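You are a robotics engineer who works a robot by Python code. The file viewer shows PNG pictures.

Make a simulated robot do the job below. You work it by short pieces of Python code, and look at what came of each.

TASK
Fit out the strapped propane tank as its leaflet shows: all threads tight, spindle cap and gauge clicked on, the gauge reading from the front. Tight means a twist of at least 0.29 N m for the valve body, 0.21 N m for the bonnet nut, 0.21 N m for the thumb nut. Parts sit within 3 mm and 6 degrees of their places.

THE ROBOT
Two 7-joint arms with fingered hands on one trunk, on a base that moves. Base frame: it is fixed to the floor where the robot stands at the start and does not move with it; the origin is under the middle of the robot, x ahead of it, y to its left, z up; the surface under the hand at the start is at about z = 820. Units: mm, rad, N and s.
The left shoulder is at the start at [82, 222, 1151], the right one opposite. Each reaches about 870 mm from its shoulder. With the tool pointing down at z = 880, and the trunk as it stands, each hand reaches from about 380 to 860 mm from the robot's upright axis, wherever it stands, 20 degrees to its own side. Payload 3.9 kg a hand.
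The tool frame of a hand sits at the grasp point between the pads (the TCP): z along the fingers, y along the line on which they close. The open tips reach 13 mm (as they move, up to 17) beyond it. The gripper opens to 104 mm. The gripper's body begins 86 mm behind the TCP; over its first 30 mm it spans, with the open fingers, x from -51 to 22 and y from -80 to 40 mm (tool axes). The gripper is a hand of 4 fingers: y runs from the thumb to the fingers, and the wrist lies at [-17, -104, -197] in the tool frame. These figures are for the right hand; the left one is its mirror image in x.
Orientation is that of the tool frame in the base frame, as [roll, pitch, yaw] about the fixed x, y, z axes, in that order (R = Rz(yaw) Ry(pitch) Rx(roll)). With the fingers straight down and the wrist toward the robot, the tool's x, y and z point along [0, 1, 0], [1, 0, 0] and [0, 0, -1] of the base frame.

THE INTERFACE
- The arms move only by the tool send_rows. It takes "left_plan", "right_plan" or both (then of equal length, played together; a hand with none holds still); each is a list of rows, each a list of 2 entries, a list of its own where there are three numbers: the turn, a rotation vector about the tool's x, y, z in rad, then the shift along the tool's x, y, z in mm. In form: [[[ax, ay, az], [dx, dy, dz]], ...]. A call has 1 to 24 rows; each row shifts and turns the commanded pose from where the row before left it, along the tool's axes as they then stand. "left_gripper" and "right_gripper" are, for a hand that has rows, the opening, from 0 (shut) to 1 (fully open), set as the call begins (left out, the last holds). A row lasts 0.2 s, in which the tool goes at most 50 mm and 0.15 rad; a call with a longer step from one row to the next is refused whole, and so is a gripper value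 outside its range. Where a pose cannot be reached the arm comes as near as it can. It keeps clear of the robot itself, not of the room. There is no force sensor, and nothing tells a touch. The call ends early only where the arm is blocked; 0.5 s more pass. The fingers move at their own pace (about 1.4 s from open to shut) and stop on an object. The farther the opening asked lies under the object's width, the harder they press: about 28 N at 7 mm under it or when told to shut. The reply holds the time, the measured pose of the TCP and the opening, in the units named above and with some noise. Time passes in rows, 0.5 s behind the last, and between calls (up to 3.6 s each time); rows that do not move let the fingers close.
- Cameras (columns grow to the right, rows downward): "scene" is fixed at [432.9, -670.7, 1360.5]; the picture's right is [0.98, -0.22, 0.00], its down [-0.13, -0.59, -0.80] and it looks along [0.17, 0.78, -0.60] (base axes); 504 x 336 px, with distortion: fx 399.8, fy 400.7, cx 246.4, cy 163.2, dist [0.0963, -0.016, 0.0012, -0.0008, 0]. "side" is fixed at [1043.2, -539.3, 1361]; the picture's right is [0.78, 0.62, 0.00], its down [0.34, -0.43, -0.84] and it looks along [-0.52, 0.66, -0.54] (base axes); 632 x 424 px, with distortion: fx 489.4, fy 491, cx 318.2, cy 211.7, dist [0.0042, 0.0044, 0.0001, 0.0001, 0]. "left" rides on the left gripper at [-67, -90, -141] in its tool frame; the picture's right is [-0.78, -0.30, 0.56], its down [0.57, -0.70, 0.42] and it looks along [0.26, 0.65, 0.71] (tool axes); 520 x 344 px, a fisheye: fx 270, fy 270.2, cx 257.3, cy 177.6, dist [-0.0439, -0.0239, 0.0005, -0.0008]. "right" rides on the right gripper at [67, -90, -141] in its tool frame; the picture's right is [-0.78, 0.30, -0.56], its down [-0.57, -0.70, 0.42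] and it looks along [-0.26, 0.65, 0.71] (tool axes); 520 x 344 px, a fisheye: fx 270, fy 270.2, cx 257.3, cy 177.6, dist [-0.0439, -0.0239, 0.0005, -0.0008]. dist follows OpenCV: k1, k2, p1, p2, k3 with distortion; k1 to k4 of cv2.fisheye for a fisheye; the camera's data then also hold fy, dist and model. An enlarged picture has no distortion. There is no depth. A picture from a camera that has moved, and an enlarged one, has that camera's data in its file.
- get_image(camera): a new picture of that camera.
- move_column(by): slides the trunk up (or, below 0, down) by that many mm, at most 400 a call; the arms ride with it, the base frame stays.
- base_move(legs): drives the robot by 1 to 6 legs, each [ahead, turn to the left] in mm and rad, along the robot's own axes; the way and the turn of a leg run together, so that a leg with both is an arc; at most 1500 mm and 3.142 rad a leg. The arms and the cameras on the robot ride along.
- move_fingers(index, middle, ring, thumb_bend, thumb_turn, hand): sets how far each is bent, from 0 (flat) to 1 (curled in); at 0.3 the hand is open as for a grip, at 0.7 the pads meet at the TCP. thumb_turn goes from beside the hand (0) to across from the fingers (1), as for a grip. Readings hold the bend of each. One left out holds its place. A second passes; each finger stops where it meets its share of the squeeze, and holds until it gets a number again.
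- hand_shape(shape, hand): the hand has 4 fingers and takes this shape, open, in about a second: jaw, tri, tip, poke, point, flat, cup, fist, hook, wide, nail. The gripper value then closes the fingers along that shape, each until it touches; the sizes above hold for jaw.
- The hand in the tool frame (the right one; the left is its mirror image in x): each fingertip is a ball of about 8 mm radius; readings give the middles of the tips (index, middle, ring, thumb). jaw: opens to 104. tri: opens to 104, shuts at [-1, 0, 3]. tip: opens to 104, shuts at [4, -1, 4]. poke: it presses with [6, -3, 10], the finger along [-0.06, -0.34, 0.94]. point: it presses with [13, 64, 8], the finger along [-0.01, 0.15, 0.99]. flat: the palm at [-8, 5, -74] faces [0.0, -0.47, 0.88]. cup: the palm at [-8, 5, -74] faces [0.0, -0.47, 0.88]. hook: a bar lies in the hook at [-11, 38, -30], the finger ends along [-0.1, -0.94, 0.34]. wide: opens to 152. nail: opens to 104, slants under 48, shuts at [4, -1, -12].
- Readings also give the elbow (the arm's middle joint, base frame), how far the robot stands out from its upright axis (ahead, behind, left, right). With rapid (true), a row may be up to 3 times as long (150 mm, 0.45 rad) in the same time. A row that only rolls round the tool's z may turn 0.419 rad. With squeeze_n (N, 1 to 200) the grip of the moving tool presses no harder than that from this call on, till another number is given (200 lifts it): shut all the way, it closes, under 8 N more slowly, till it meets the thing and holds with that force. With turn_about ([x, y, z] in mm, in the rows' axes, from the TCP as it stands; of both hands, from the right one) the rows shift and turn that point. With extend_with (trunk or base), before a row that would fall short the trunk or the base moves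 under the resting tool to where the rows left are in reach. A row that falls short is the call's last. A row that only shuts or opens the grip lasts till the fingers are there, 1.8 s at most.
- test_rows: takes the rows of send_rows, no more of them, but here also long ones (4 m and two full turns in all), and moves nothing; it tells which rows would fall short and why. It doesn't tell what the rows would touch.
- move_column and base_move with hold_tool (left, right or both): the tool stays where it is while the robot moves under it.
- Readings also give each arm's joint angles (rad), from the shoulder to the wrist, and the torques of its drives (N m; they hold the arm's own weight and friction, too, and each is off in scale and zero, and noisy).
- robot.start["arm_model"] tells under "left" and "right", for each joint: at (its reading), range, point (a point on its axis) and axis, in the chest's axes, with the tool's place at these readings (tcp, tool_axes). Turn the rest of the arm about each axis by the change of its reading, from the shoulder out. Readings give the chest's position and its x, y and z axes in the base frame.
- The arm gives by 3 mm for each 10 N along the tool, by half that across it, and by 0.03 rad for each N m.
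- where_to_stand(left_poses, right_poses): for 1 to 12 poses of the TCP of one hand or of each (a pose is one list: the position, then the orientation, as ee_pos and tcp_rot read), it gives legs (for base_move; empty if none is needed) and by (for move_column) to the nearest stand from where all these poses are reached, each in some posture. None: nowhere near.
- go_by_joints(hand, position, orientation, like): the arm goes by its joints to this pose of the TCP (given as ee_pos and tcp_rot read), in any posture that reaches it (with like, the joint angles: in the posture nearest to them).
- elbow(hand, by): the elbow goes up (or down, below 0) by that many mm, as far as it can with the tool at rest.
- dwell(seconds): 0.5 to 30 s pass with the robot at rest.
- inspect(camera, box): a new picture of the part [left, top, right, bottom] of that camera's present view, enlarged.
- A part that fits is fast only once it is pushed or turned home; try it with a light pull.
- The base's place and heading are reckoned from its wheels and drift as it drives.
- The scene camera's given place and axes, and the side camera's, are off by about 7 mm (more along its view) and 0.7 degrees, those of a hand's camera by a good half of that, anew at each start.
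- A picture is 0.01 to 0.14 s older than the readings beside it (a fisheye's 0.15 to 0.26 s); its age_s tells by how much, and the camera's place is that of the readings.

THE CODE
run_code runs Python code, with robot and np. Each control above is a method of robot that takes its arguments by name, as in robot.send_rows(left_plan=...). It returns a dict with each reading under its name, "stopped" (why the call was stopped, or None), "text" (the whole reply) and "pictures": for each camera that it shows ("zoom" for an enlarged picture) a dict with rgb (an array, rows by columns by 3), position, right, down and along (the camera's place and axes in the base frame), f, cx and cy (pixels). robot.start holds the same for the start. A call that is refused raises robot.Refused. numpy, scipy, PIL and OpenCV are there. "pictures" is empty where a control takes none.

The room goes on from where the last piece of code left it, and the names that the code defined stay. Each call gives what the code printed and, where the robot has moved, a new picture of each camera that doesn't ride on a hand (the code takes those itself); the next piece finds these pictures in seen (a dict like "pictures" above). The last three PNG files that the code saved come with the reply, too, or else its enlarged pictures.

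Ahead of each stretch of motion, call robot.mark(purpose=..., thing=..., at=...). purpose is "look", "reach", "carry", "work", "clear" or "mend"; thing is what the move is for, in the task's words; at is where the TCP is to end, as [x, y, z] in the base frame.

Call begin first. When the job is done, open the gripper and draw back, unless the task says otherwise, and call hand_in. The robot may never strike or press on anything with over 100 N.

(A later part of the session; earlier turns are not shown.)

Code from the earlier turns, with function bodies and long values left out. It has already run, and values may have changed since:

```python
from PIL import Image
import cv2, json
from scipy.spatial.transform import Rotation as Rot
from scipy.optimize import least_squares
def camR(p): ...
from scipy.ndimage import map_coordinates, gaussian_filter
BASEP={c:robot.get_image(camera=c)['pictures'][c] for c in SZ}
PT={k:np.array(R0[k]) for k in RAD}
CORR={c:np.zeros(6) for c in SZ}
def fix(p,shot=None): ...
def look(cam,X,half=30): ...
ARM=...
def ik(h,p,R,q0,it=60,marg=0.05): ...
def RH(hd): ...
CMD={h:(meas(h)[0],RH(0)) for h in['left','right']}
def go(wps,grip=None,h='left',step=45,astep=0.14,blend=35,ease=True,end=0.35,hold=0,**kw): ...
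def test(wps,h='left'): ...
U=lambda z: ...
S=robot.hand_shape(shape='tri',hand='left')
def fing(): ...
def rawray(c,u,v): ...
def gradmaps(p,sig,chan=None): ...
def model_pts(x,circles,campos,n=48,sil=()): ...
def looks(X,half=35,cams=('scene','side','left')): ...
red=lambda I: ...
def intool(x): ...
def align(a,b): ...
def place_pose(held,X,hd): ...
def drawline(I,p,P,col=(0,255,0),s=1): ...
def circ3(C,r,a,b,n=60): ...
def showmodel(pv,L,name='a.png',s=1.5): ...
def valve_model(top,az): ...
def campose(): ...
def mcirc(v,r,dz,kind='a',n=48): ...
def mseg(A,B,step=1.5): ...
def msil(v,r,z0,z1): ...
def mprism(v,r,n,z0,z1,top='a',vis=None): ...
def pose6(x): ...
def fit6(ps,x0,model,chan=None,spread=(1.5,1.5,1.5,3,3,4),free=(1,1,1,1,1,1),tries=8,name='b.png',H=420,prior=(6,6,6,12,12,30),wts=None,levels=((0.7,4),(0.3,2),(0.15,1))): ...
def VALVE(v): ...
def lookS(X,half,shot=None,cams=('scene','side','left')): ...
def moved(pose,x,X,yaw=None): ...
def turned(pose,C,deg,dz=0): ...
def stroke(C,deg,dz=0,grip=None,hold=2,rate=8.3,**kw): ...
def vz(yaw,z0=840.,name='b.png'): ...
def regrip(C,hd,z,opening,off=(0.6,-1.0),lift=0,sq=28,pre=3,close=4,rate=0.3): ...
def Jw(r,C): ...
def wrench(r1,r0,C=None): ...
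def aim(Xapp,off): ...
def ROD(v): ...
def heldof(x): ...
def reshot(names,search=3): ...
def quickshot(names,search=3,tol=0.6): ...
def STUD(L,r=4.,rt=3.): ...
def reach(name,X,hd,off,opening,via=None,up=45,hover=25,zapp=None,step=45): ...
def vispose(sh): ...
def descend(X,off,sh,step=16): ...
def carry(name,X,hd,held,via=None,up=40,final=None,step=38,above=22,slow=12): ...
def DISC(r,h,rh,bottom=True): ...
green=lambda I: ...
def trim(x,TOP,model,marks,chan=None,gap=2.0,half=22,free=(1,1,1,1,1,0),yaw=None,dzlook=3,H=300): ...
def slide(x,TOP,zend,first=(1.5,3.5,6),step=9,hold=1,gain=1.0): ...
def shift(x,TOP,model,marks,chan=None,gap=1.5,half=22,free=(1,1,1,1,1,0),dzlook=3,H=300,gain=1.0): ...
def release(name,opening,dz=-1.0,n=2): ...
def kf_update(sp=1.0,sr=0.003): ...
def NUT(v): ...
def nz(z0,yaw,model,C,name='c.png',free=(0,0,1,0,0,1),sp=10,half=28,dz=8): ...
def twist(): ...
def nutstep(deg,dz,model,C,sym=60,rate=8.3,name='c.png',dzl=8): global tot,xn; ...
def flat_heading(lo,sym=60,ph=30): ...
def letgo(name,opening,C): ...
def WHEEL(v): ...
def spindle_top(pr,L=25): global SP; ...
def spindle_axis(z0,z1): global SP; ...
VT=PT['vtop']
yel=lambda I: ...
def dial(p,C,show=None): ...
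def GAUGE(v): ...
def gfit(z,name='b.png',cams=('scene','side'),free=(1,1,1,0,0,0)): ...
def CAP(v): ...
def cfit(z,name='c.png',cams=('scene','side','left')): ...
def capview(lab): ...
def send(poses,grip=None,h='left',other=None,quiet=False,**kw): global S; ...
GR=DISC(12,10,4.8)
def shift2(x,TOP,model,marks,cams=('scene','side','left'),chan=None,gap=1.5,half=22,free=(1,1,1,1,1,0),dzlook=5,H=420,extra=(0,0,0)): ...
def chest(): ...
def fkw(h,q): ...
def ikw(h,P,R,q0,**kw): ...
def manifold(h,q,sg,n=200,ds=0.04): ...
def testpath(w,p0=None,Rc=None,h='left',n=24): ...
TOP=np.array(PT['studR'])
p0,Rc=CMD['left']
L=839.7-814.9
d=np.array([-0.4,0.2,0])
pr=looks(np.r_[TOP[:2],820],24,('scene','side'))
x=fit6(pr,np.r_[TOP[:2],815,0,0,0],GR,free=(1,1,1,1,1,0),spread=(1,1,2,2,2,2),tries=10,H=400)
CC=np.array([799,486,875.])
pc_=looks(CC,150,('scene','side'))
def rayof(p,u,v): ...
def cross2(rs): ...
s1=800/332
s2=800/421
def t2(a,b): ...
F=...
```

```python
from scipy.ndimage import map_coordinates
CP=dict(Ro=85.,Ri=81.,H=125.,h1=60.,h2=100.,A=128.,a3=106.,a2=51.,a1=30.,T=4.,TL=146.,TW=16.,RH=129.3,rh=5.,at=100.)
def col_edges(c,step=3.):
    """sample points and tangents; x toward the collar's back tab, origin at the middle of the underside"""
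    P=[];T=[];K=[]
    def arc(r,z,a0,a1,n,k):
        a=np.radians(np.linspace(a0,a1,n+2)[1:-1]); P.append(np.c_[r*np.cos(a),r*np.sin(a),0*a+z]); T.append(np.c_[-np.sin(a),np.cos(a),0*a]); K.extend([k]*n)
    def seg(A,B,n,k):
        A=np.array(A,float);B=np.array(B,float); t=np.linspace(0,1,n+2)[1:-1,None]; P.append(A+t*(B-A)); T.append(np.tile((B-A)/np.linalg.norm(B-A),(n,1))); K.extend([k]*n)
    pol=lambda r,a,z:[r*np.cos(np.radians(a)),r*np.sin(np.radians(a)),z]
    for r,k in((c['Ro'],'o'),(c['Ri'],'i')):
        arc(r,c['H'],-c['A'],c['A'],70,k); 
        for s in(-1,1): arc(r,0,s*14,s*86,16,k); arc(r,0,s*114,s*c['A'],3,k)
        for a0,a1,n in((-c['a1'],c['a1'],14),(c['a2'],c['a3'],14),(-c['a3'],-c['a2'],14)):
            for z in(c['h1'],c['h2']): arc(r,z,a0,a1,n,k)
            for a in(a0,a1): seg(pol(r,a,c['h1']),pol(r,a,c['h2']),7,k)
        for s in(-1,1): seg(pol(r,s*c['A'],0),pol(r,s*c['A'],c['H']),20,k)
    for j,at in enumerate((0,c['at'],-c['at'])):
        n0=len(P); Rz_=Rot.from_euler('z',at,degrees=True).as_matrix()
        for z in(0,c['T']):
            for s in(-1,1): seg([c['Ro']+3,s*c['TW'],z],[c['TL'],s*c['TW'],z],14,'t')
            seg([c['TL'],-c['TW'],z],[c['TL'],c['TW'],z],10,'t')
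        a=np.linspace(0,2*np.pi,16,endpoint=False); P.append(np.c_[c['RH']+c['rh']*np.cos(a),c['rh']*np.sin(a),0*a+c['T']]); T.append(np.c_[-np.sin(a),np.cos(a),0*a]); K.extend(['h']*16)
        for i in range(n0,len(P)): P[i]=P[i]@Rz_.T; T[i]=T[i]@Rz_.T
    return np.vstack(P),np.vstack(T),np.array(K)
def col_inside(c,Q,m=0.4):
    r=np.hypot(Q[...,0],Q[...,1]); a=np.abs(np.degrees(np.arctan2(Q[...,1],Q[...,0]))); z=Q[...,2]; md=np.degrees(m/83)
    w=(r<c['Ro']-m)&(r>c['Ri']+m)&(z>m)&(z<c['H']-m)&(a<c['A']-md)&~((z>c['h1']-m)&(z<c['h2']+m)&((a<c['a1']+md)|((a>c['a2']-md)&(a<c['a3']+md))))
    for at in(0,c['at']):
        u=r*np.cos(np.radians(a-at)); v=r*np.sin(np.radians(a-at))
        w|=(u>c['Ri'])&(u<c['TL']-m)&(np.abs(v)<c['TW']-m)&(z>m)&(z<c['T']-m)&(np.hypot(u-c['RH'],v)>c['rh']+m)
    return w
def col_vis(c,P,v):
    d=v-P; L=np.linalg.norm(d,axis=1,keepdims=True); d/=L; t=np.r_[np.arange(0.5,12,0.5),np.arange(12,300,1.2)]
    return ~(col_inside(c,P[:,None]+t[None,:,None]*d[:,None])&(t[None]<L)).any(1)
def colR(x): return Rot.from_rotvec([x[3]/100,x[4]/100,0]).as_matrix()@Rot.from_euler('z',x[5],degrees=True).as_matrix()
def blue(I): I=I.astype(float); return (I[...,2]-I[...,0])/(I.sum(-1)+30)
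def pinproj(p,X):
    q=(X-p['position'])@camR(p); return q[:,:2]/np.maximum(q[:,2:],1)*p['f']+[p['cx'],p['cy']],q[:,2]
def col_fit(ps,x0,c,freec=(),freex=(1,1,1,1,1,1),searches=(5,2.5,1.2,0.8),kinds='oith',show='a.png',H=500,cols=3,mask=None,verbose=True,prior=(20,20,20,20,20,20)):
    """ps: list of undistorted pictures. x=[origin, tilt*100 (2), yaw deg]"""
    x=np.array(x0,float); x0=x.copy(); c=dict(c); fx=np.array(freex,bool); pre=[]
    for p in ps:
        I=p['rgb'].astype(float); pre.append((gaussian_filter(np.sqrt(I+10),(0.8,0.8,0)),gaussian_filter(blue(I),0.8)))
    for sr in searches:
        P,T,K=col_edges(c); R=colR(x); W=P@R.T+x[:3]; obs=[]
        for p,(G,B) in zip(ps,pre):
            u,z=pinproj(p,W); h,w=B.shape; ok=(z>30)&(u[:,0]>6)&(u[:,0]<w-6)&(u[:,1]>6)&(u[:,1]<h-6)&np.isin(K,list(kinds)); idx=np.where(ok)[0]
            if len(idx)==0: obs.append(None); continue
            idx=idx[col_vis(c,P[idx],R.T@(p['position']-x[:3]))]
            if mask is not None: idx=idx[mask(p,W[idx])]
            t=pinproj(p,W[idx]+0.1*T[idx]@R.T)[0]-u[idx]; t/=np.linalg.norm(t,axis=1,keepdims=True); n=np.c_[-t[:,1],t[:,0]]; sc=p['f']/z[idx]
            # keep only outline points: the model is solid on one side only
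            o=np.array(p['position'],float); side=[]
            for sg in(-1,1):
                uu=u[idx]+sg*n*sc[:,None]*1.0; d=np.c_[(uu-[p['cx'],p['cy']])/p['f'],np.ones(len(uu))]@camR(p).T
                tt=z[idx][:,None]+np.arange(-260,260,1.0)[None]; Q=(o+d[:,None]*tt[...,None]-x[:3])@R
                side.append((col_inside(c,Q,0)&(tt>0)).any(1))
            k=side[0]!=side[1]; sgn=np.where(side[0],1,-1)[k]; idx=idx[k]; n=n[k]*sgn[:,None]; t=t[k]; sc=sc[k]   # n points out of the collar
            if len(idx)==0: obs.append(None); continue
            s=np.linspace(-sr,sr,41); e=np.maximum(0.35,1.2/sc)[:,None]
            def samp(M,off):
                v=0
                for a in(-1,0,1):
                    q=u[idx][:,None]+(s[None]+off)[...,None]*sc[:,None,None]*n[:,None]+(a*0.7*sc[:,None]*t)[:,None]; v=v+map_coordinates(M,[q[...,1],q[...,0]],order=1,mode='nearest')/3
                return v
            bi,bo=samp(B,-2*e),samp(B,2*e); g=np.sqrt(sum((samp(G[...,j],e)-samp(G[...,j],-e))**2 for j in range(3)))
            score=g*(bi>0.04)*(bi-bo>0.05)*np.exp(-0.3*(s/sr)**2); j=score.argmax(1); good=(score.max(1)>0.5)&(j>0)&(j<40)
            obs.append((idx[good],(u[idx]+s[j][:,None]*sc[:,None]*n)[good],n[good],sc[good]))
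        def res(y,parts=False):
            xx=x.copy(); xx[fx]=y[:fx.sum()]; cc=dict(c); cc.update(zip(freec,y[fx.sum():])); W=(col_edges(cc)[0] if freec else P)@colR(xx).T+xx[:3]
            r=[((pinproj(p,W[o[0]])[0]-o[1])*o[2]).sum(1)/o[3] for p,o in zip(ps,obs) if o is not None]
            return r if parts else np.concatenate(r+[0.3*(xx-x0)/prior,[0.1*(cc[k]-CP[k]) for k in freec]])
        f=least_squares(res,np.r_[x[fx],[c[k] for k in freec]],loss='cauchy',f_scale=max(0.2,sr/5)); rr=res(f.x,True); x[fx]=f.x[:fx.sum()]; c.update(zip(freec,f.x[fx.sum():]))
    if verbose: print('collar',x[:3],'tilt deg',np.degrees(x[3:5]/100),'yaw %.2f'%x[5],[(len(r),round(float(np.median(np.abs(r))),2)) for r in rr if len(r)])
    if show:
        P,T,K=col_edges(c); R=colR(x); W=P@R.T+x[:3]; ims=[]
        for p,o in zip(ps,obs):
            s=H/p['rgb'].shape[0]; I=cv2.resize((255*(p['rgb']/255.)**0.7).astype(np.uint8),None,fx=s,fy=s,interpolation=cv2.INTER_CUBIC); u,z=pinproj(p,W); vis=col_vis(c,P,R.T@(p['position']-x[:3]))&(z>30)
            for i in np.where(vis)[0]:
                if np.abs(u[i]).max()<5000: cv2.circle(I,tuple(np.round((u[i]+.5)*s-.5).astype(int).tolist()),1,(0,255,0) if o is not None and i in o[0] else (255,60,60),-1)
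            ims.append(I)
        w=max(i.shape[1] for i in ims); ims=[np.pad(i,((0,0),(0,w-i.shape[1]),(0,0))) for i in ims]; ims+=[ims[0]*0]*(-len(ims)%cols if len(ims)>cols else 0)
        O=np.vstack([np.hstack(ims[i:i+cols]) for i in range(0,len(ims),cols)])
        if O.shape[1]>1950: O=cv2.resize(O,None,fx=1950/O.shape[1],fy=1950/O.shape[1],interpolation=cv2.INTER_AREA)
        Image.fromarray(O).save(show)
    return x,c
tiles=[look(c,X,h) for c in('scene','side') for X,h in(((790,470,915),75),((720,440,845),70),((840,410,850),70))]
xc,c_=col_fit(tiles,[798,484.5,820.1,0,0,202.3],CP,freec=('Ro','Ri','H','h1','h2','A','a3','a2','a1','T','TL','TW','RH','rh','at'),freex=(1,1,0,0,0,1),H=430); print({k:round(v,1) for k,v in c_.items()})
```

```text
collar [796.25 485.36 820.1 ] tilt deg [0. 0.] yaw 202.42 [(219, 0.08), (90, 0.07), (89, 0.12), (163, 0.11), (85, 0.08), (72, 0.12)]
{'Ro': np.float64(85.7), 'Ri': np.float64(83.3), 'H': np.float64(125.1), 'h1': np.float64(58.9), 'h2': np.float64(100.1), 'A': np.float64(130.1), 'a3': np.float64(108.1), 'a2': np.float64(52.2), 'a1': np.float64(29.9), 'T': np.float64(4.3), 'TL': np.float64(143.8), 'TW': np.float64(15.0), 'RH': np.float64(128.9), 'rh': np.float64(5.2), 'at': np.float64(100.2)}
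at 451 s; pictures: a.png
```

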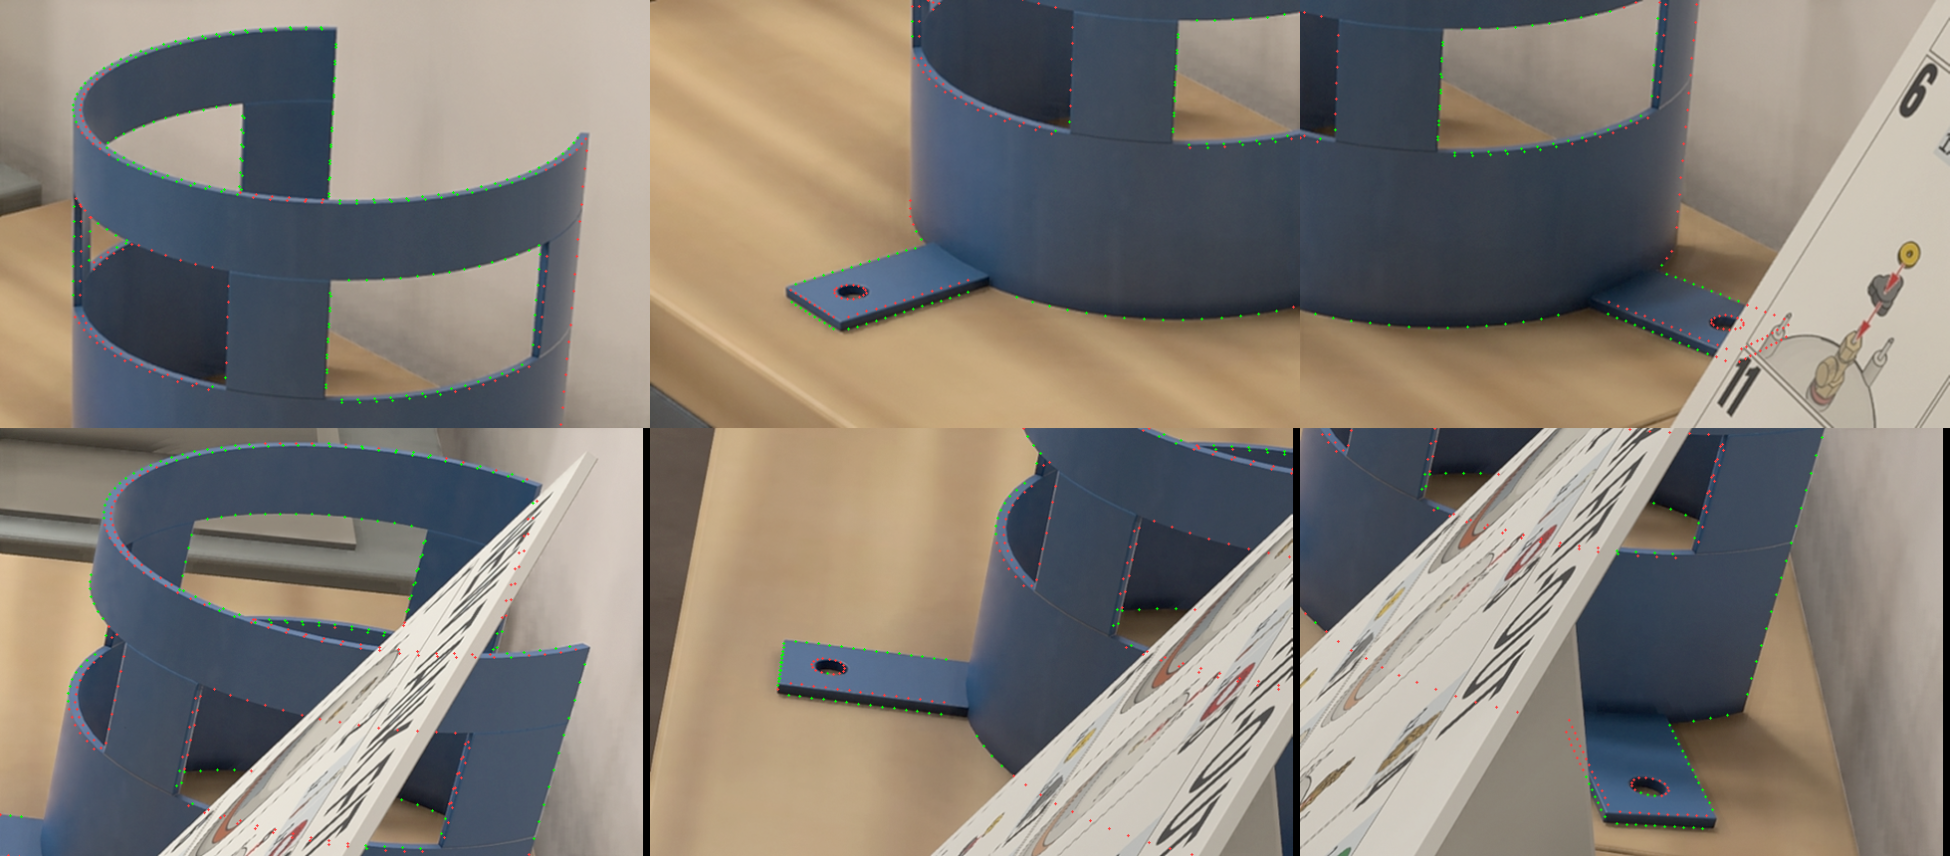

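```python
CP.update(Ro=86.,Ri=83.,H=125.,h1=60.,h2=100.,A=130.,a3=108.,a2=52.,a1=30.,T=4.,TL=144.,TW=15.,RH=129.3,rh=5.,at=100.)
xc,_=col_fit(tiles,xc,CP,freex=(1,1,1,0,0,1),show=None)
def profile(cam,x0=0,yr=(-130,90),zr=(-200,30),s=4,name='a.png',pose=None,half=130):
    p0,Rc=pose or campose(); p=look(cam,p0+Rc@np.array([0,np.mean(yr),np.mean(zr)]),half)
    yy,zz=np.meshgrid(np.arange(yr[0],yr[1],1/s),np.arange(zr[0],zr[1],1/s)); W=p0+np.c_[np.full(yy.size,x0),yy.ravel(),zz.ravel()]@Rc.T
    u=pinproj(p,W)[0].astype(np.float32); I=cv2.remap((255*(p['rgb']/255.)**0.55).astype(np.uint8),u[:,0].reshape(yy.shape),u[:,1].reshape(yy.shape),cv2.INTER_CUBIC)
    for y in range(-200,200,20):
        if yr[0]<y<yr[1]: X=int((y-yr[0])*s); cv2.line(I,(X,0),(X,I.shape[0]),(0,200,0) if y else (255,0,0),1); cv2.putText(I,str(y),(X+2,12),0,0.45,(0,0,255),1)
    for z in range(-300,100,20):
        if zr[0]<z<zr[1]: Y=int((z-zr[0])*s); cv2.line(I,(0,Y),(I.shape[1],Y),(0,200,0) if z else (255,0,0),1); cv2.putText(I,str(z),(2,Y-2),0,0.45,(0,0,255),1)
    return I
Image.fromarray(np.hstack([profile('scene',-9,(-100,80),(-140,25),5,half=95),profile('side',-9,(-100,80),(-140,25),5,half=95)])).save('a.png')
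```

```text
collar [796.48 485.31 820.27] tilt deg [0. 0.] yaw 202.42 [(195, 0.08), (86, 0.08), (82, 0.09), (143, 0.08), (80, 0.08), (65, 0.13)]
at 451 s; pictures: a.png
```

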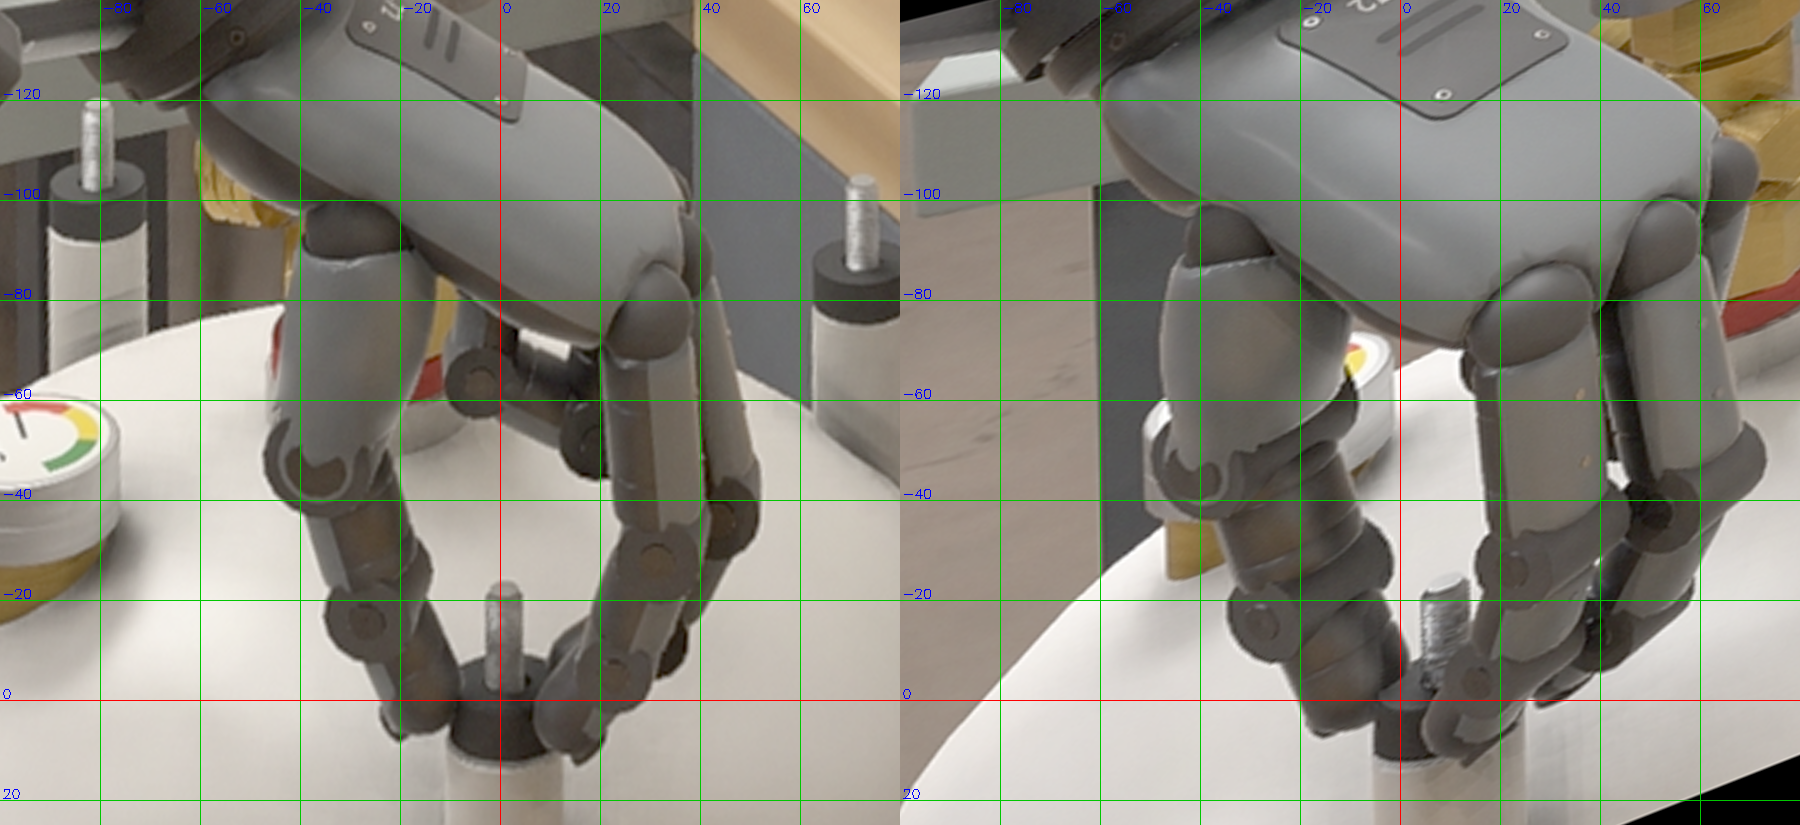

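```python
XM=np.array([440.3,394.6,824.7,0,0,22.3])   # collar mounted
def colgrasp(x,th,thumb_in,tilt,zb=50.,xo=8.):
    """tool pose for a deep grip at angle th (deg, from the back tab); hand leans outward by tilt"""
    Rc_=colR(x); a=np.radians(th); n=np.array([np.cos(a),np.sin(a),0]); t=np.array([-np.sin(a),np.cos(a),0])
    R=RH(th if thumb_in else th+180); R=Rot.from_rotvec(t*np.radians(tilt)).as_matrix()@R
    P=n*84.5+U(zb)-R@np.array([xo,0,3.5]); return x[:3]+Rc_@P,Rc_@R
def standof():
    c,A=chest(); return np.array([c[0],c[1],np.degrees(np.arctan2(A[1,0],A[0,0])),c[2]])
def iks(P,R,st,q0,h='left',**kw):
    A=Rot.from_euler('z',st[2],degrees=True).as_matrix(); return ik(h,A.T@(np.array(P)-[st[0],st[1],st[3]]),A.T@R,q0,**kw)
def margin(q,h='left'):
    rg=ARM[h]['rg']; return min(np.minimum(q-rg[:,0],rg[:,1]-q).min(),q[3]-0.3)
SEEDS=[ARM['left']['at'],[1.05,0.6,-1.4,1.5,0.6,-1.5,2.0],[1.05,0.85,-1.27,1.55,1.9,-1,-1.1],[0.8,1.5,-1.5,1.0,2.5,-1,-1.8],[1.0,0.8,-1.3,1.2,-1.5,1.2,1.0],[1.0,0.8,-1.3,1.2,-1.0,1.5,-1.5],[-0.8,0.9,0.6,2.2,0.8,-1,0.4]]
def colpath(th,ti,tilt,sg,n=10,lift=140):
    ps=[colgrasp(xc,th,ti,tilt)]
    for s in np.linspace(0,1,n):
        x=xc*(1-s)+XM*s; x[2]=824.7+lift; x[5]=202.4+sg*180*s; ps.append(colgrasp(x,th,ti,tilt))
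    return ps+[colgrasp(XM,th,ti,tilt)]
def follow(ps,st,marg=0.08):
    for q0 in SEEDS:
        q,ok=iks(*ps[0],st,q0,it=60,marg=marg)
        if not ok: continue
        qs=[q]
        for P,R in ps[1:]:
            q,ok=iks(P,R,st,q,it=25,marg=marg)
            if not ok: break
            qs.append(q)
        if ok: return np.array(qs)
st0=standof(); print(st0)
import time; t0=time.time()
for ti in(0,1):
    for th in(-60,-41,-20,0,20,41,60):
        out=[]
        for sg in(1,-1):
            for dz in(80,0,-80):
                qs=follow(colpath(th,ti,10,sg),st0+[0,0,0,dz])
                if qs is not None: out.append((sg,dz))
        print(ti,th,out,round(time.time()-t0))
```

```text
[  63.4  -117.8    -6.36 1257.9 ]
0 -60 [] 1
0 -41 [] 1
0 -20 [] 2
0 0 [] 2
0 20 [] 3
0 41 [] 3
0 60 [] 4
1 -60 [] 5
1 -41 [] 5
1 -20 [] 6
1 0 [] 6
1 20 [] 7
1 41 [] 8
1 60 [] 8
at 451 s; pictures: none, as the robot has not moved
```

```python
pa=robot.inspect(camera='scene',box=[0,60,260,336])['pictures']['zoom']; pa['cam']='scene'; pa=fix(pa)
pb=robot.inspect(camera='side',box=[0,130,340,424])['pictures']['zoom']; pb['cam']='side'; pb=fix(pb)
nu=np.array([np.cos(np.radians(22.3)),np.sin(np.radians(22.3)),0]); nv=np.array([-nu[1],nu[0],0])
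UV=lambda u,v,z=0:nu*u+nv*v+U(z)
ims=[]
for p in(pa,pb):
    s=900/p['rgb'].shape[0]; I=cv2.resize((255*(p['rgb']/255.)**0.6).astype(np.uint8),None,fx=s,fy=s,interpolation=cv2.INTER_CUBIC)
    for u in range(100,601,100): drawline(I,p,[UV(u,v) for v in range(-300,901,50)],(0,255,0) if u!=400 else (255,0,0),s)
    for v in range(-300,901,100): drawline(I,p,[UV(u,v) for u in range(100,601,50)],(0,255,0) if v else (255,0,0),s)
    A=Rot.from_euler('z',st0[2],degrees=True).as_matrix()
    for z in (60,250): drawline(I,p,[np.r_[st0[:2],z]+A@[a,b,0] for a,b in((235,210),(235,-210),(-235,-210),(-235,210),(235,210))],(0,255,255),s)
    ims.append(I)
Image.fromarray(np.hstack(ims)).save('a.png'); print([i.shape for i in ims], np.array(VT)[:2]@nu[:2],np.array(VT)[:2]@nv[:2],st0[:2]@nu[:2],st0[:2]@nv[:2])
```

```text
[(900, 1366, 3), (900, 1351, 3)] 557.1279383682886 198.04624754429898 13.958360553141793 -133.04722533998407
at 451 s; pictures: none, as the robot has not moved
```

```python
Image.fromarray(np.hstack([ims[0][:,200:1200],ims[1][:,100:1050]])).save('b.png')
```

```text
at 451 s; pictures: b.png
```

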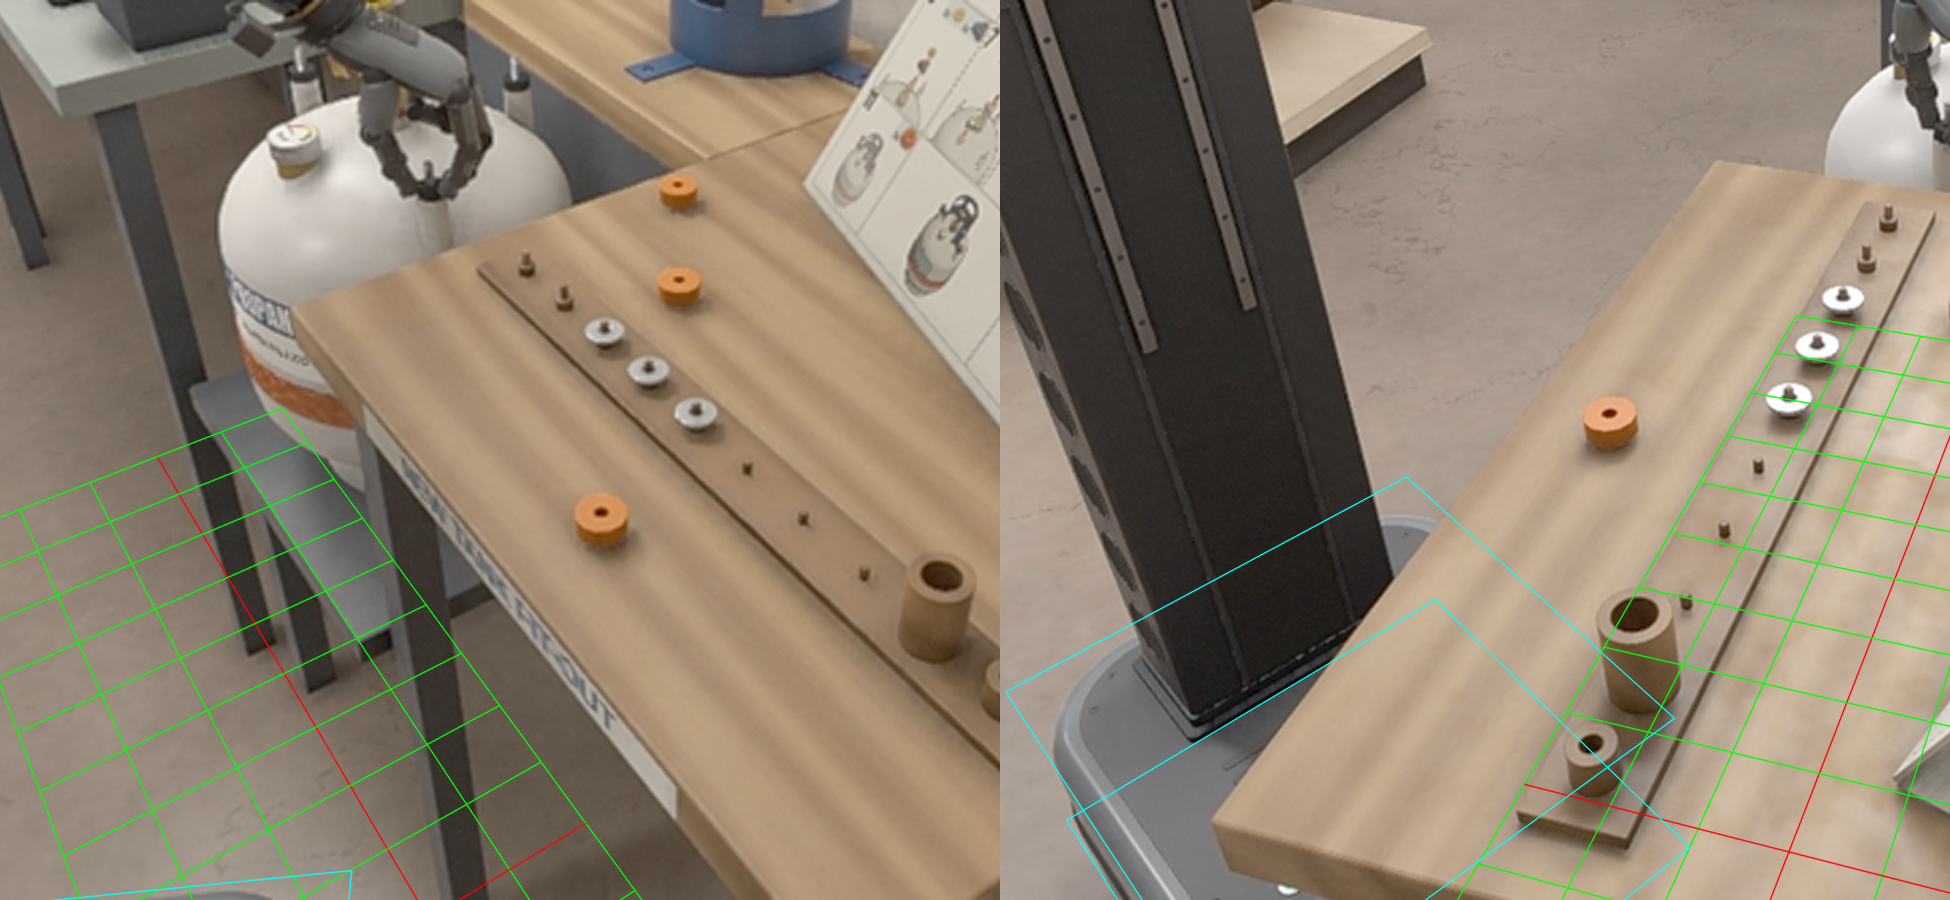

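```python
def ext(hd,r=80): d=np.radians(hd-22.3); return (235-r)*abs(np.cos(d))+(210-r)*abs(np.sin(d))+r
def stand(v,hd,z,gap=25): return np.r_[UV(380-gap-ext(hd),v)[:2],hd,z]
def wristd(P,R,st):
    A=Rot.from_euler('z',st[2],degrees=True).as_matrix(); return np.linalg.norm(P+R@[17,-104,-197]-(np.array([st[0],st[1],st[3]])+A@[82,222,4]))
t0=time.time(); res={}
for hd in(-25,-6,22):
  for v in(-130,-30,70,170):
    for z in(1180,1300):
      st=stand(v,hd,z); out=[]
      for ti in(0,1):
        for th in(-41,0,41):
          for sg in(1,-1):
            ps=colpath(th,ti,10,sg,n=8)
            if max(wristd(*p,st) for p in ps)>650: continue
            if follow(ps,st) is not None: out.append((ti,th,sg))
      print(hd,v,z,st[:2].round(),out)
print(time.time()-t0)
```

```text
-25 -130 1180 [118. -92.] []
-25 -130 1300 [118. -92.] [(0, -41, 1), (0, 0, 1), (0, 41, 1), (0, 41, -1)]
-25 -30 1180 [80.  0.] []
-25 -30 1300 [80.  0.] [(0, -41, 1), (0, 0, 1), (0, 0, -1), (0, 41, 1), (0, 41, -1)]
-25 70 1180 [42. 93.] [(0, 41, -1)]
-25 70 1300 [42. 93.] [(0, -41, 1), (0, -41, -1), (0, 0, 1), (0, 0, -1), (0, 41, 1), (0, 41, -1)]
-25 170 1180 [  4. 185.] [(0, -41, -1), (0, 0, -1), (1, -41, -1), (1, 0, -1)]
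-25 170 1300 [  4. 185.] [(0, -41, -1), (0, 0, 1), (0, 0, -1), (0, 41, -1)]
-6 -130 1180 [120. -91.] []
-6 -130 1300 [120. -91.] [(0, 0, 1), (0, 41, -1)]
-6 -30 1180 [83.  1.] [(0, 0, -1), (0, 41, -1)]
-6 -30 1300 [83.  1.] [(0, 0, 1), (0, 0, -1), (0, 41, -1)]
-6 70 1180 [45. 94.] [(0, 0, -1), (0, 41, -1)]
-6 70 1300 [45. 94.] [(0, 0, 1), (0, 0, -1), (0, 41, -1)]
-6 170 1180 [  7. 186.] [(0, 0, -1), (0, 41, -1)]
-6 170 1300 [  7. 186.] [(0, 0, -1), (0, 41, -1)]
22 -130 1180 [160. -75.] [(0, 41, -1)]
22 -130 1300 [160. -75.] [(0, 41, -1)]
22 -30 1180 [122.  18.] [(0, 41, -1)]
22 -30 1300 [122.  18.] [(0, -41, 1), (0, 0, -1), (0, 41, -1)]
22 70 1180 [ 84. 110.] [(0, 0, -1), (0, 41, -1)]
22 70 1300 [ 84. 110.] [(0, -41, 1), (0, 0, -1)]
22 170 1180 [ 46. 203.] []
22 170 1300 [ 46. 203.] []
8.533788204193115
at 451 s; pictures: none, as the robot has not moved
```

```python
def virt(ps,st):
    s0=standof(); G=Rot.from_euler('z',s0[2]-st[2],degrees=True).as_matrix()
    return [(np.array([s0[0],s0[1],s0[3]])+G@(np.array(P,float)-[st[0],st[1],st[3]]),G@(RH(R) if np.isscalar(R) else R)) for P,R in ps]
import re
def vtest(ps,st,pre=(),h='left'):
    t=test(list(pre)+virt(ps,st),h).split('\n')[0]
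    if 'every row' in t: return 'OK'
    m=re.search(r'short: row ([\d, ]+) \(row \d+: ([^;(]*)[^;]*; short by ([\d.]+) mm and ([\d.]+)',t)
    return (m.group(1)+'|'+m.group(2)[:18]+'|'+m.group(3)+'|'+m.group(4)) if m else t[:150]
p0,Rc=CMD['left']; pre=[(p0+U(60),Rc),(p0+[40,-60,130],RH(10))]
t0=time.time()
for hd in(-20,-6,8):
  for v in(-30,40,110):
    for z in(1260,1330):
      st=stand(v,hd,z); out=[]
      for th,sg in((0,1),(0,-1),(41,-1)):
        ps=colpath(th,0,10,sg,n=8); ps=[(ps[0][0]+U(110),ps[0][1])]+ps
        out.append(vtest(ps,st,pre))
      print(hd,v,z,st[:2].round(),out)
print(time.time()-t0)
```

```text
-20 -30 1260 [79. -0.] ['11, 12, 13|joint 2, 7 at its |27.0|0.262', 'OK', 'OK']
-20 -30 1330 [79. -0.] ['10, 11, 12, 13|joint 3, 7 at its |12.0|0.157', 'OK', 'OK']
-20 40 1260 [52. 65.] ['10, 11, 12, 13|joint 3, 7 at its |16.0|0.209', 'OK', 'OK']
-20 40 1330 [52. 65.] ['10, 11, 12, 13|joint 6, 7 at its |34.0|0.454', 'OK', 'OK']
-20 110 1260 [ 26. 129.] ['10, 11, 12, 13|joint 3, 7 at its |14.0|0.157', 'OK', 'OK']
-20 110 1330 [ 26. 129.] ['9, 10, 11, 12, 13|joint 6, 7 at its |4.0|0.087', 'OK', 'OK']
-6 -30 1260 [83.  1.] ['11, 12, 13|joint 3, 7 at its |40.0|0.349', 'OK', 'OK']
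-6 -30 1330 [83.  1.] ['10, 11, 12, 13|joint 6, 7 at its |23.0|0.314', 'OK', 'OK']
-6 40 1260 [56. 66.] ['11, 12, 13|joint 3, 7 at its |44.0|0.384', 'OK', 'OK']
-6 40 1330 [56. 66.] ['10, 11, 12, 13|joint 6, 7 at its |28.0|0.367', 'OK', 'OK']
-6 110 1260 [ 29. 131.] ['11, 12, 13|joint 3, 7 at its |45.0|0.401', 'OK', 'OK']
-6 110 1330 [ 29. 131.] ['13|joint 7 at its end|12.0|0.0', 'OK', 'OK']
8 -30 1260 [97.  7.] ['11, 12, 13|joint 3, 7 at its |21.0|0.192', 'OK', 'OK']
8 -30 1330 [97.  7.] ['OK', 'OK', 'OK']
8 40 1260 [71. 72.] ['11, 12, 13|joint 3, 7 at its |28.0|0.262', 'OK', 'OK']
8 40 1330 [71. 72.] ['11, 12, 13|joint 3, 7 at its |27.0|0.244', 'OK', 'OK']
8 110 1260 [ 44. 137.] ['11, 12, 13|joint 3, 6, 7 at i|31.0|0.279', 'OK', 'OK']
8 110 1330 [ 44. 137.] ['10, 11, 12, 13|joint 6 at its end|21.0|0.314', 'OK', '4|the arm is stretch|43.0|0.0']
22.24080538749695
at 451 s; pictures: scene, side
```

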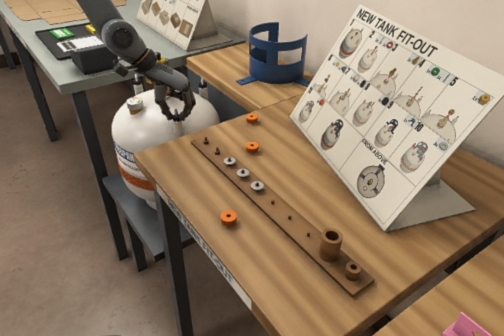

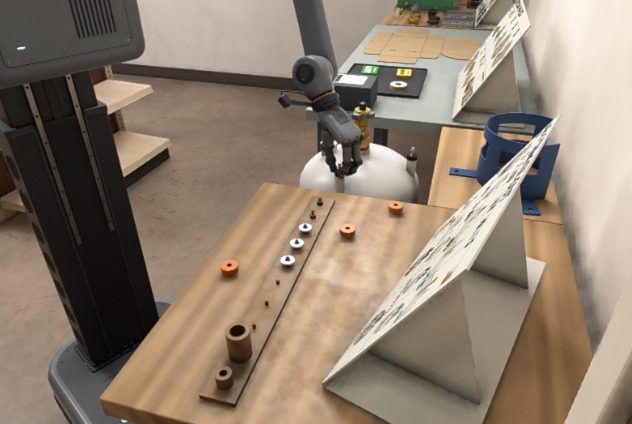

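```python
STUD={k:np.array(PT['stud'+k]) for k in'LBR'}
def seqstud(k,part,hp,hs,rng_):
    T=STUD[k]; X=np.array(PT[part]); mid=np.array([560,250,1000.]) if k!='R' else np.array([520,150,930.])
    s=[(X+U(60),hp),(X+U(3),hp),(X+U(60),hp),(mid,hp+(hs-hp)*0.6)]
    if k=='L': s+=[(np.array([470,480,1000.]),hs)]
    s+=[(T+U(140 if k!='R' else 60),hs),(T-U(10),hs),(T-U(10),hs-rng_),(T-U(10),hs+rng_),(T+U(140 if k!='R' else 60),hs)]
    return s
t0=time.time()
for st in [st0,st0+[0,0,0,-80]]+[stand(v,hd,z) for hd,v,z in((-6,-80,1260),(-6,-30,1260),(-6,-30,1330),(8,-30,1260),(8,-30,1330),(8,40,1260),(8,40,1330),(22,-30,1260),(22,-30,1330),(22,40,1300),(22,40,1370))]:
    out=[]
    for tl in(10,27):
        ps=colpath(0,0,tl,-1,n=8); ps=[(ps[0][0]+U(110),ps[0][1])]+ps; out.append(vtest(ps,st,pre))
    for k,part,hs in(('L','w1',32),('B','w2',-68),('R','tn3',-168),('R','tn3',12)):
        out.append(vtest(seqstud(k,part,10,hs,35),st,pre))
    print(st.round(),out)
print(time.time()-t0)
```

```text
[  63. -118.   -6. 1258.] ['9, 10, 11, 12, 13|the arm is stretch|20.0|0.471', '8, 9, 10, 11, 12, 13|the arm is stretch|17.0|0.244', 'OK', '9, 10|the arm is stretch|1.0|0.349', 'OK', 'OK']
[  63. -118.   -6. 1178.] ['9, 10, 11, 12, 13|the arm is stretch|17.0|0.436', '8, 9, 10, 11, 12, 13|the arm is stretch|13.0|0.157', 'OK', 'OK', '3, 4, 5, 6, 8, 9, 10|joint 1, 2 at its |121.0|0.0', '3, 4, 5, 6, 7, 8|joint 1, 2 at its |121.0|0.0']
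[ 102.  -45.   -6. 1260.] ['OK', '9, 10, 11, 12, 13|joint 6 at its end|3.0|0.087', 'OK', 'OK', 'OK', '7, 11|the arm would meet|51.0|0.0']
[  83.    1.   -6. 1260.] ['OK', '10, 11, 12, 13|joint 6 at its end|11.0|0.314', '9|the arm would meet|69.0|0.0', 'OK', 'OK', 'OK']
[  83.    1.   -6. 1330.] ['OK', '10, 11, 12, 13|joint 3, 6 at its |12.0|0.367', 'OK', 'OK', 'OK', 'OK']
[  97.    7.    8. 1260.] ['OK', '10, 11, 12, 13|joint 6 at its end|12.0|0.332', 'OK', 'OK', '3, 4, 5, 6, 7, 8, 9, 10, 11|joint 1, 2, 4 at i|373.0|0.157', '3, 4, 5, 6, 7, 8, 9, 10, 11|joint 1, 2, 4 at i|373.0|0.157']
[  97.    7.    8. 1330.] ['OK', '9, 10, 11, 12, 13|the arm is stretch|3.0|0.07', 'OK', 'OK', 'OK', 'OK']
[  71.   72.    8. 1260.] ['OK', '11, 12, 13|joint 3, 6 at its |31.0|0.454', '8, 12|the arm would meet|24.0|0.0', 'OK', '3, 4, 5, 6, 7, 8, 9, 10, 11|joint 1, 2, 4 at i|441.0|0.175', '3, 4, 5, 6, 7, 8, 9, 10, 11|joint 1, 2, 4 at i|441.0|0.175']
[  71.   72.    8. 1330.] ['OK', '10, 11, 12, 13|the arm is stretch|9.0|0.244', 'OK', 'OK', '3, 4, 5|the arm would meet|26.0|0.017', '3, 4, 5|the arm would meet|26.0|0.017']
[ 122.   18.   22. 1260.] ['OK', '10, 11, 12, 13|joint 3 at its end|14.0|0.384', '3, 4, 5, 6, 7|joint 1, 2 at its |321.0|0.297', '3, 4, 5, 6, 7, 8, 9, 10, 11|joint 1, 2, 4 at i|371.0|0.332', '3, 4, 5, 6, 7, 8, 9, 10, 11|joint 2, 4 at its |569.0|0.419', '3, 4, 5, 6, 7, 8, 9, 10, 11|joint 2, 4 at its |569.0|0.419']
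[ 122.   18.   22. 1330.] ['OK', '9, 10, 11, 12, 13|the arm is stretch|5.0|0.14', 'OK', 'OK', '3, 4, 5, 6, 7, 8, 9, 10, 11|joint 1, 2, 4 at i|486.0|0.349', '3, 4, 5, 6, 7, 8, 9, 10, 11|joint 1, 2, 4 at i|486.0|0.349']
[  95.   82.   22. 1300.] ['OK', '10, 11, 12, 13|the arm is stretch|11.0|0.297', '3, 4, 5, 6, 7, 9, 10, 11, 12|joint 1, 2 at its |408.0|0.332', '3, 4, 5, 6, 7, 8, 9, 10, 11|joint 1, 2 at its |456.0|0.349', '3, 4, 5, 6, 7, 8, 9, 10, 11|joint 2, 4 at its |628.0|0.419', '3, 4, 5, 6, 7, 8, 9, 10, 11|joint 2, 4 at its |628.0|0.419']
[  95.   82.   22. 1370.] ['13|the arm is stretch|36.0|0.0', '10, 11, 12, 13|the arm is stretch|17.0|0.471', 'OK', '4, 5, 9, 10|the arm would meet|46.0|0.0', '3, 4, 5, 6, 7, 8, 9, 10, 11|joint 1, 2, 4 at i|570.0|0.367', '3, 4, 5, 6, 7, 8, 9, 10, 11|joint 1, 2, 4 at i|570.0|0.367']
35.37964749336243
at 451 s; pictures: scene, side
```

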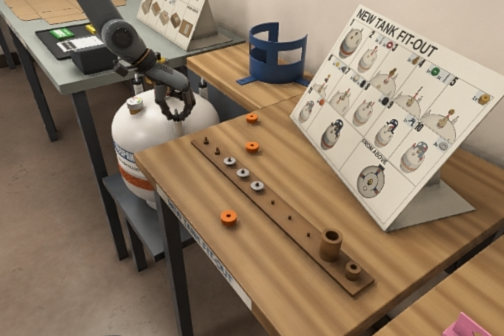

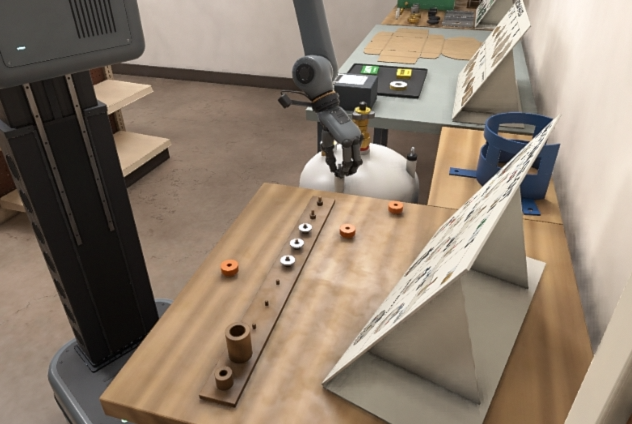

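```python
t0=time.time()
for hd,v,z in((-6,-30,1260),(-6,-30,1300),(-6,-30,1340),(-6,-60,1300),(2,-30,1300),(2,-60,1300),(-6,0,1300)):
    st=stand(v,hd,z); out=[]
    for th in(0,12,24):
        best=None
        for tl in(14,18,22,26,30):
            ps=colpath(th,0,tl,-1,n=8); ps[0]=colgrasp(xc,th,0,13); ps=[(ps[0][0]+U(110),ps[0][1])]+ps
            if vtest(ps,st,pre)!='OK': break
            best=tl
        out.append((th,best))
    print(st.round(),out)
print(time.time()-t0)
```

```text
[  83.    1.   -6. 1260.] [(0, 18), (12, 22), (24, 22)]
[  83.    1.   -6. 1300.] [(0, 18), (12, 22), (24, 22)]
[  83.    1.   -6. 1340.] [(0, 18), (12, 14), (24, 18)]
[  94.  -26.   -6. 1300.] [(0, 14), (12, 18), (24, 18)]
[  90.    4.    2. 1300.] [(0, 18), (12, 18), (24, 22)]
[ 101.  -23.    2. 1300.] [(0, 14), (12, 18), (24, 18)]
[  71.   29.   -6. 1300.] [(0, 18), (12, 22), (24, 26)]
27.742196798324585
at 451 s; pictures: scene, side
```

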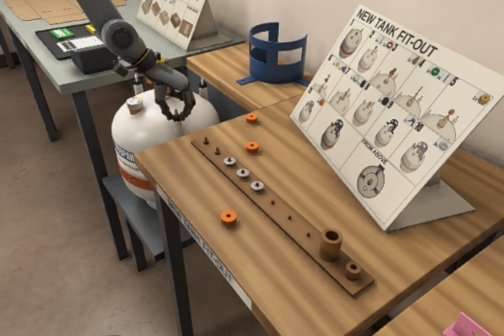

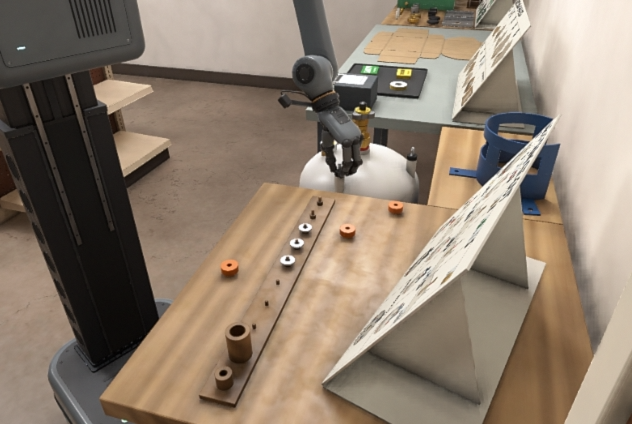

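```python
p0,Rc=CMD['left']; w=[(p0+U(55),Rc,25),(p0+[40,-60,135],RH(12))]
t=testpath(w); assert 'every row' in t,t
release('grommet',0.40,dz=-0.7,n=2)
robot.mark(purpose='clear',thing='grommet',at=list(w[-1][0]))
go(w); print(S['left_joint angles'],S['left_elbow'])
ims=[]
for k,cams in(('L',('scene',)),('B',('scene','side')),('R',('scene','side'))):
    pr=looks(STUD[k]-U(20),28,cams); x=fit6(pr,np.r_[STUD[k][:2],815,0,0,0],GR,free=(1,1,1,1,1,0) if len(cams)>1 else (1,0,1,0,1,0),spread=(.5,.5,.5,1,1,1),tries=4,H=300,name='c.png'); ims.append(np.array(Image.open('c.png')))
Image.fromarray(np.hstack(ims)).save('a.png'); print(CORR)
```

```text
t=455.1 left at [509.  207.5 963.8] hd 12.0 | meas-cmd [0.98 1.14 1.48] rot(mrad) [ 1.63  1.97 -0.23] | w 42.6 stop None
[0.244, 2.142, -1.04, 2.494, 0.246, -0.625, 1.948] [192.2, 348.8, 1394.6]
fit [371.85 502.79 815.4 ] tilt deg [ 0.  -0.6] yaw 0.0 score 0.747
fit [558.68 443.95 815.17] tilt deg [-0.21 -0.2 ] yaw 0.0 score 1.406
fit [468.02 269.74 815.22] tilt deg [-0.59 -0.43] yaw 0.0 score 1.940
{'scene': array([ 6.81, -6.83, 28.18, -0.44,  1.87, -0.19]), 'side': array([ 5.25,  1.26,  1.18, -0.9 , -0.75,  4.45]), 'left': array([ 1.83,  0.45, -1.73, -4.3 , -1.67, -4.87]), 'right': array([-0.03, -0.43,  1.52,  1.29,  0.42,  0.34])}
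at 455 s; pictures: scene, side, c.png, a.png
```

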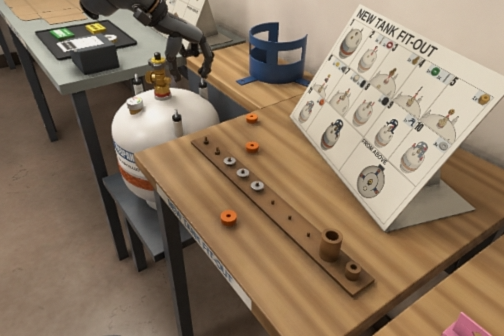

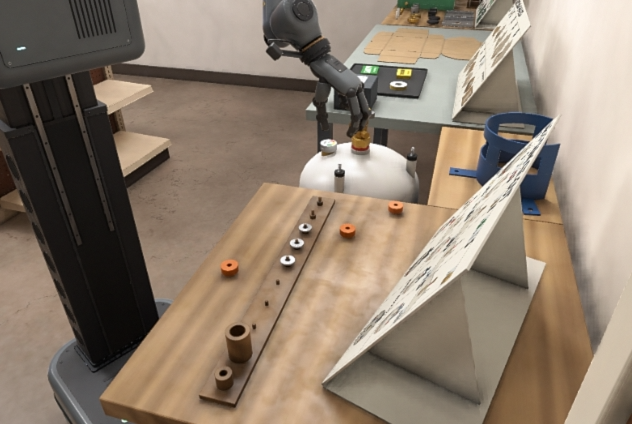

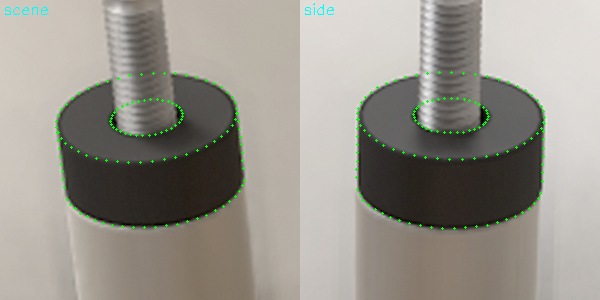

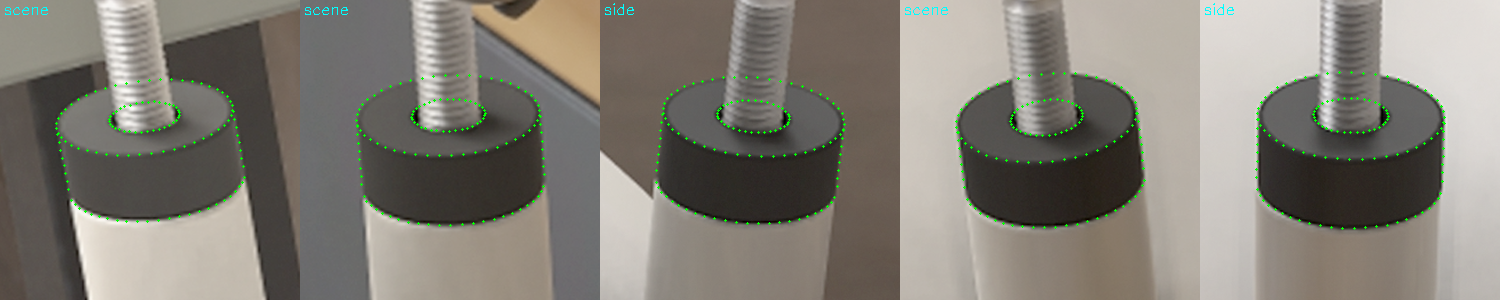

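```python
b=fix(BASEP['side']); print(b.keys())
for uv in((170,158),(110,195),(152,85),(170,140)):
    o,d=rayof(b,*uv); print(uv,[(o+d*(z-o[2])/d[2]).round() for z in(0,100,500)])
stN=np.array([84,5,-4,1293.])
ps=colpath(8,0,18,-1,n=8); ps[0]=colgrasp(xc,8,0,13); ps=[(ps[0][0]+U(110),ps[0][1])]+ps
print(vtest(ps,stN)); print(S['robot x, y, heading'],standof())
```

```text
dict_keys(['position', 'right', 'down', 'along', 'f', 'cx', 'cy', 'fy', 'dist', 'model', 'age_s', 'rgb', 'cam'])
(170, 158) [array([-1349.,  1012.,     0.]), array([-1173.,   898.,   100.]), array([-468.,  442.,  500.])]
(110, 195) [array([-1243.,   536.,     0.]), array([-1075.,   457.,   100.]), array([-401.,  142.,  500.])]
(152, 85) [array([-2596.,  1776.,     0.]), array([-2328.,  1606.,   100.]), array([-1256.,   926.,   500.])]
(170, 140) [array([-1565.,  1176.,     0.]), array([-1372.,  1050.,   100.]), array([-604.,  546.,  500.])]
OK
[65.7, -119.2, -0.108] [  63.5  -117.9    -6.35 1257.4 ]
at 455 s; pictures: scene, side
```

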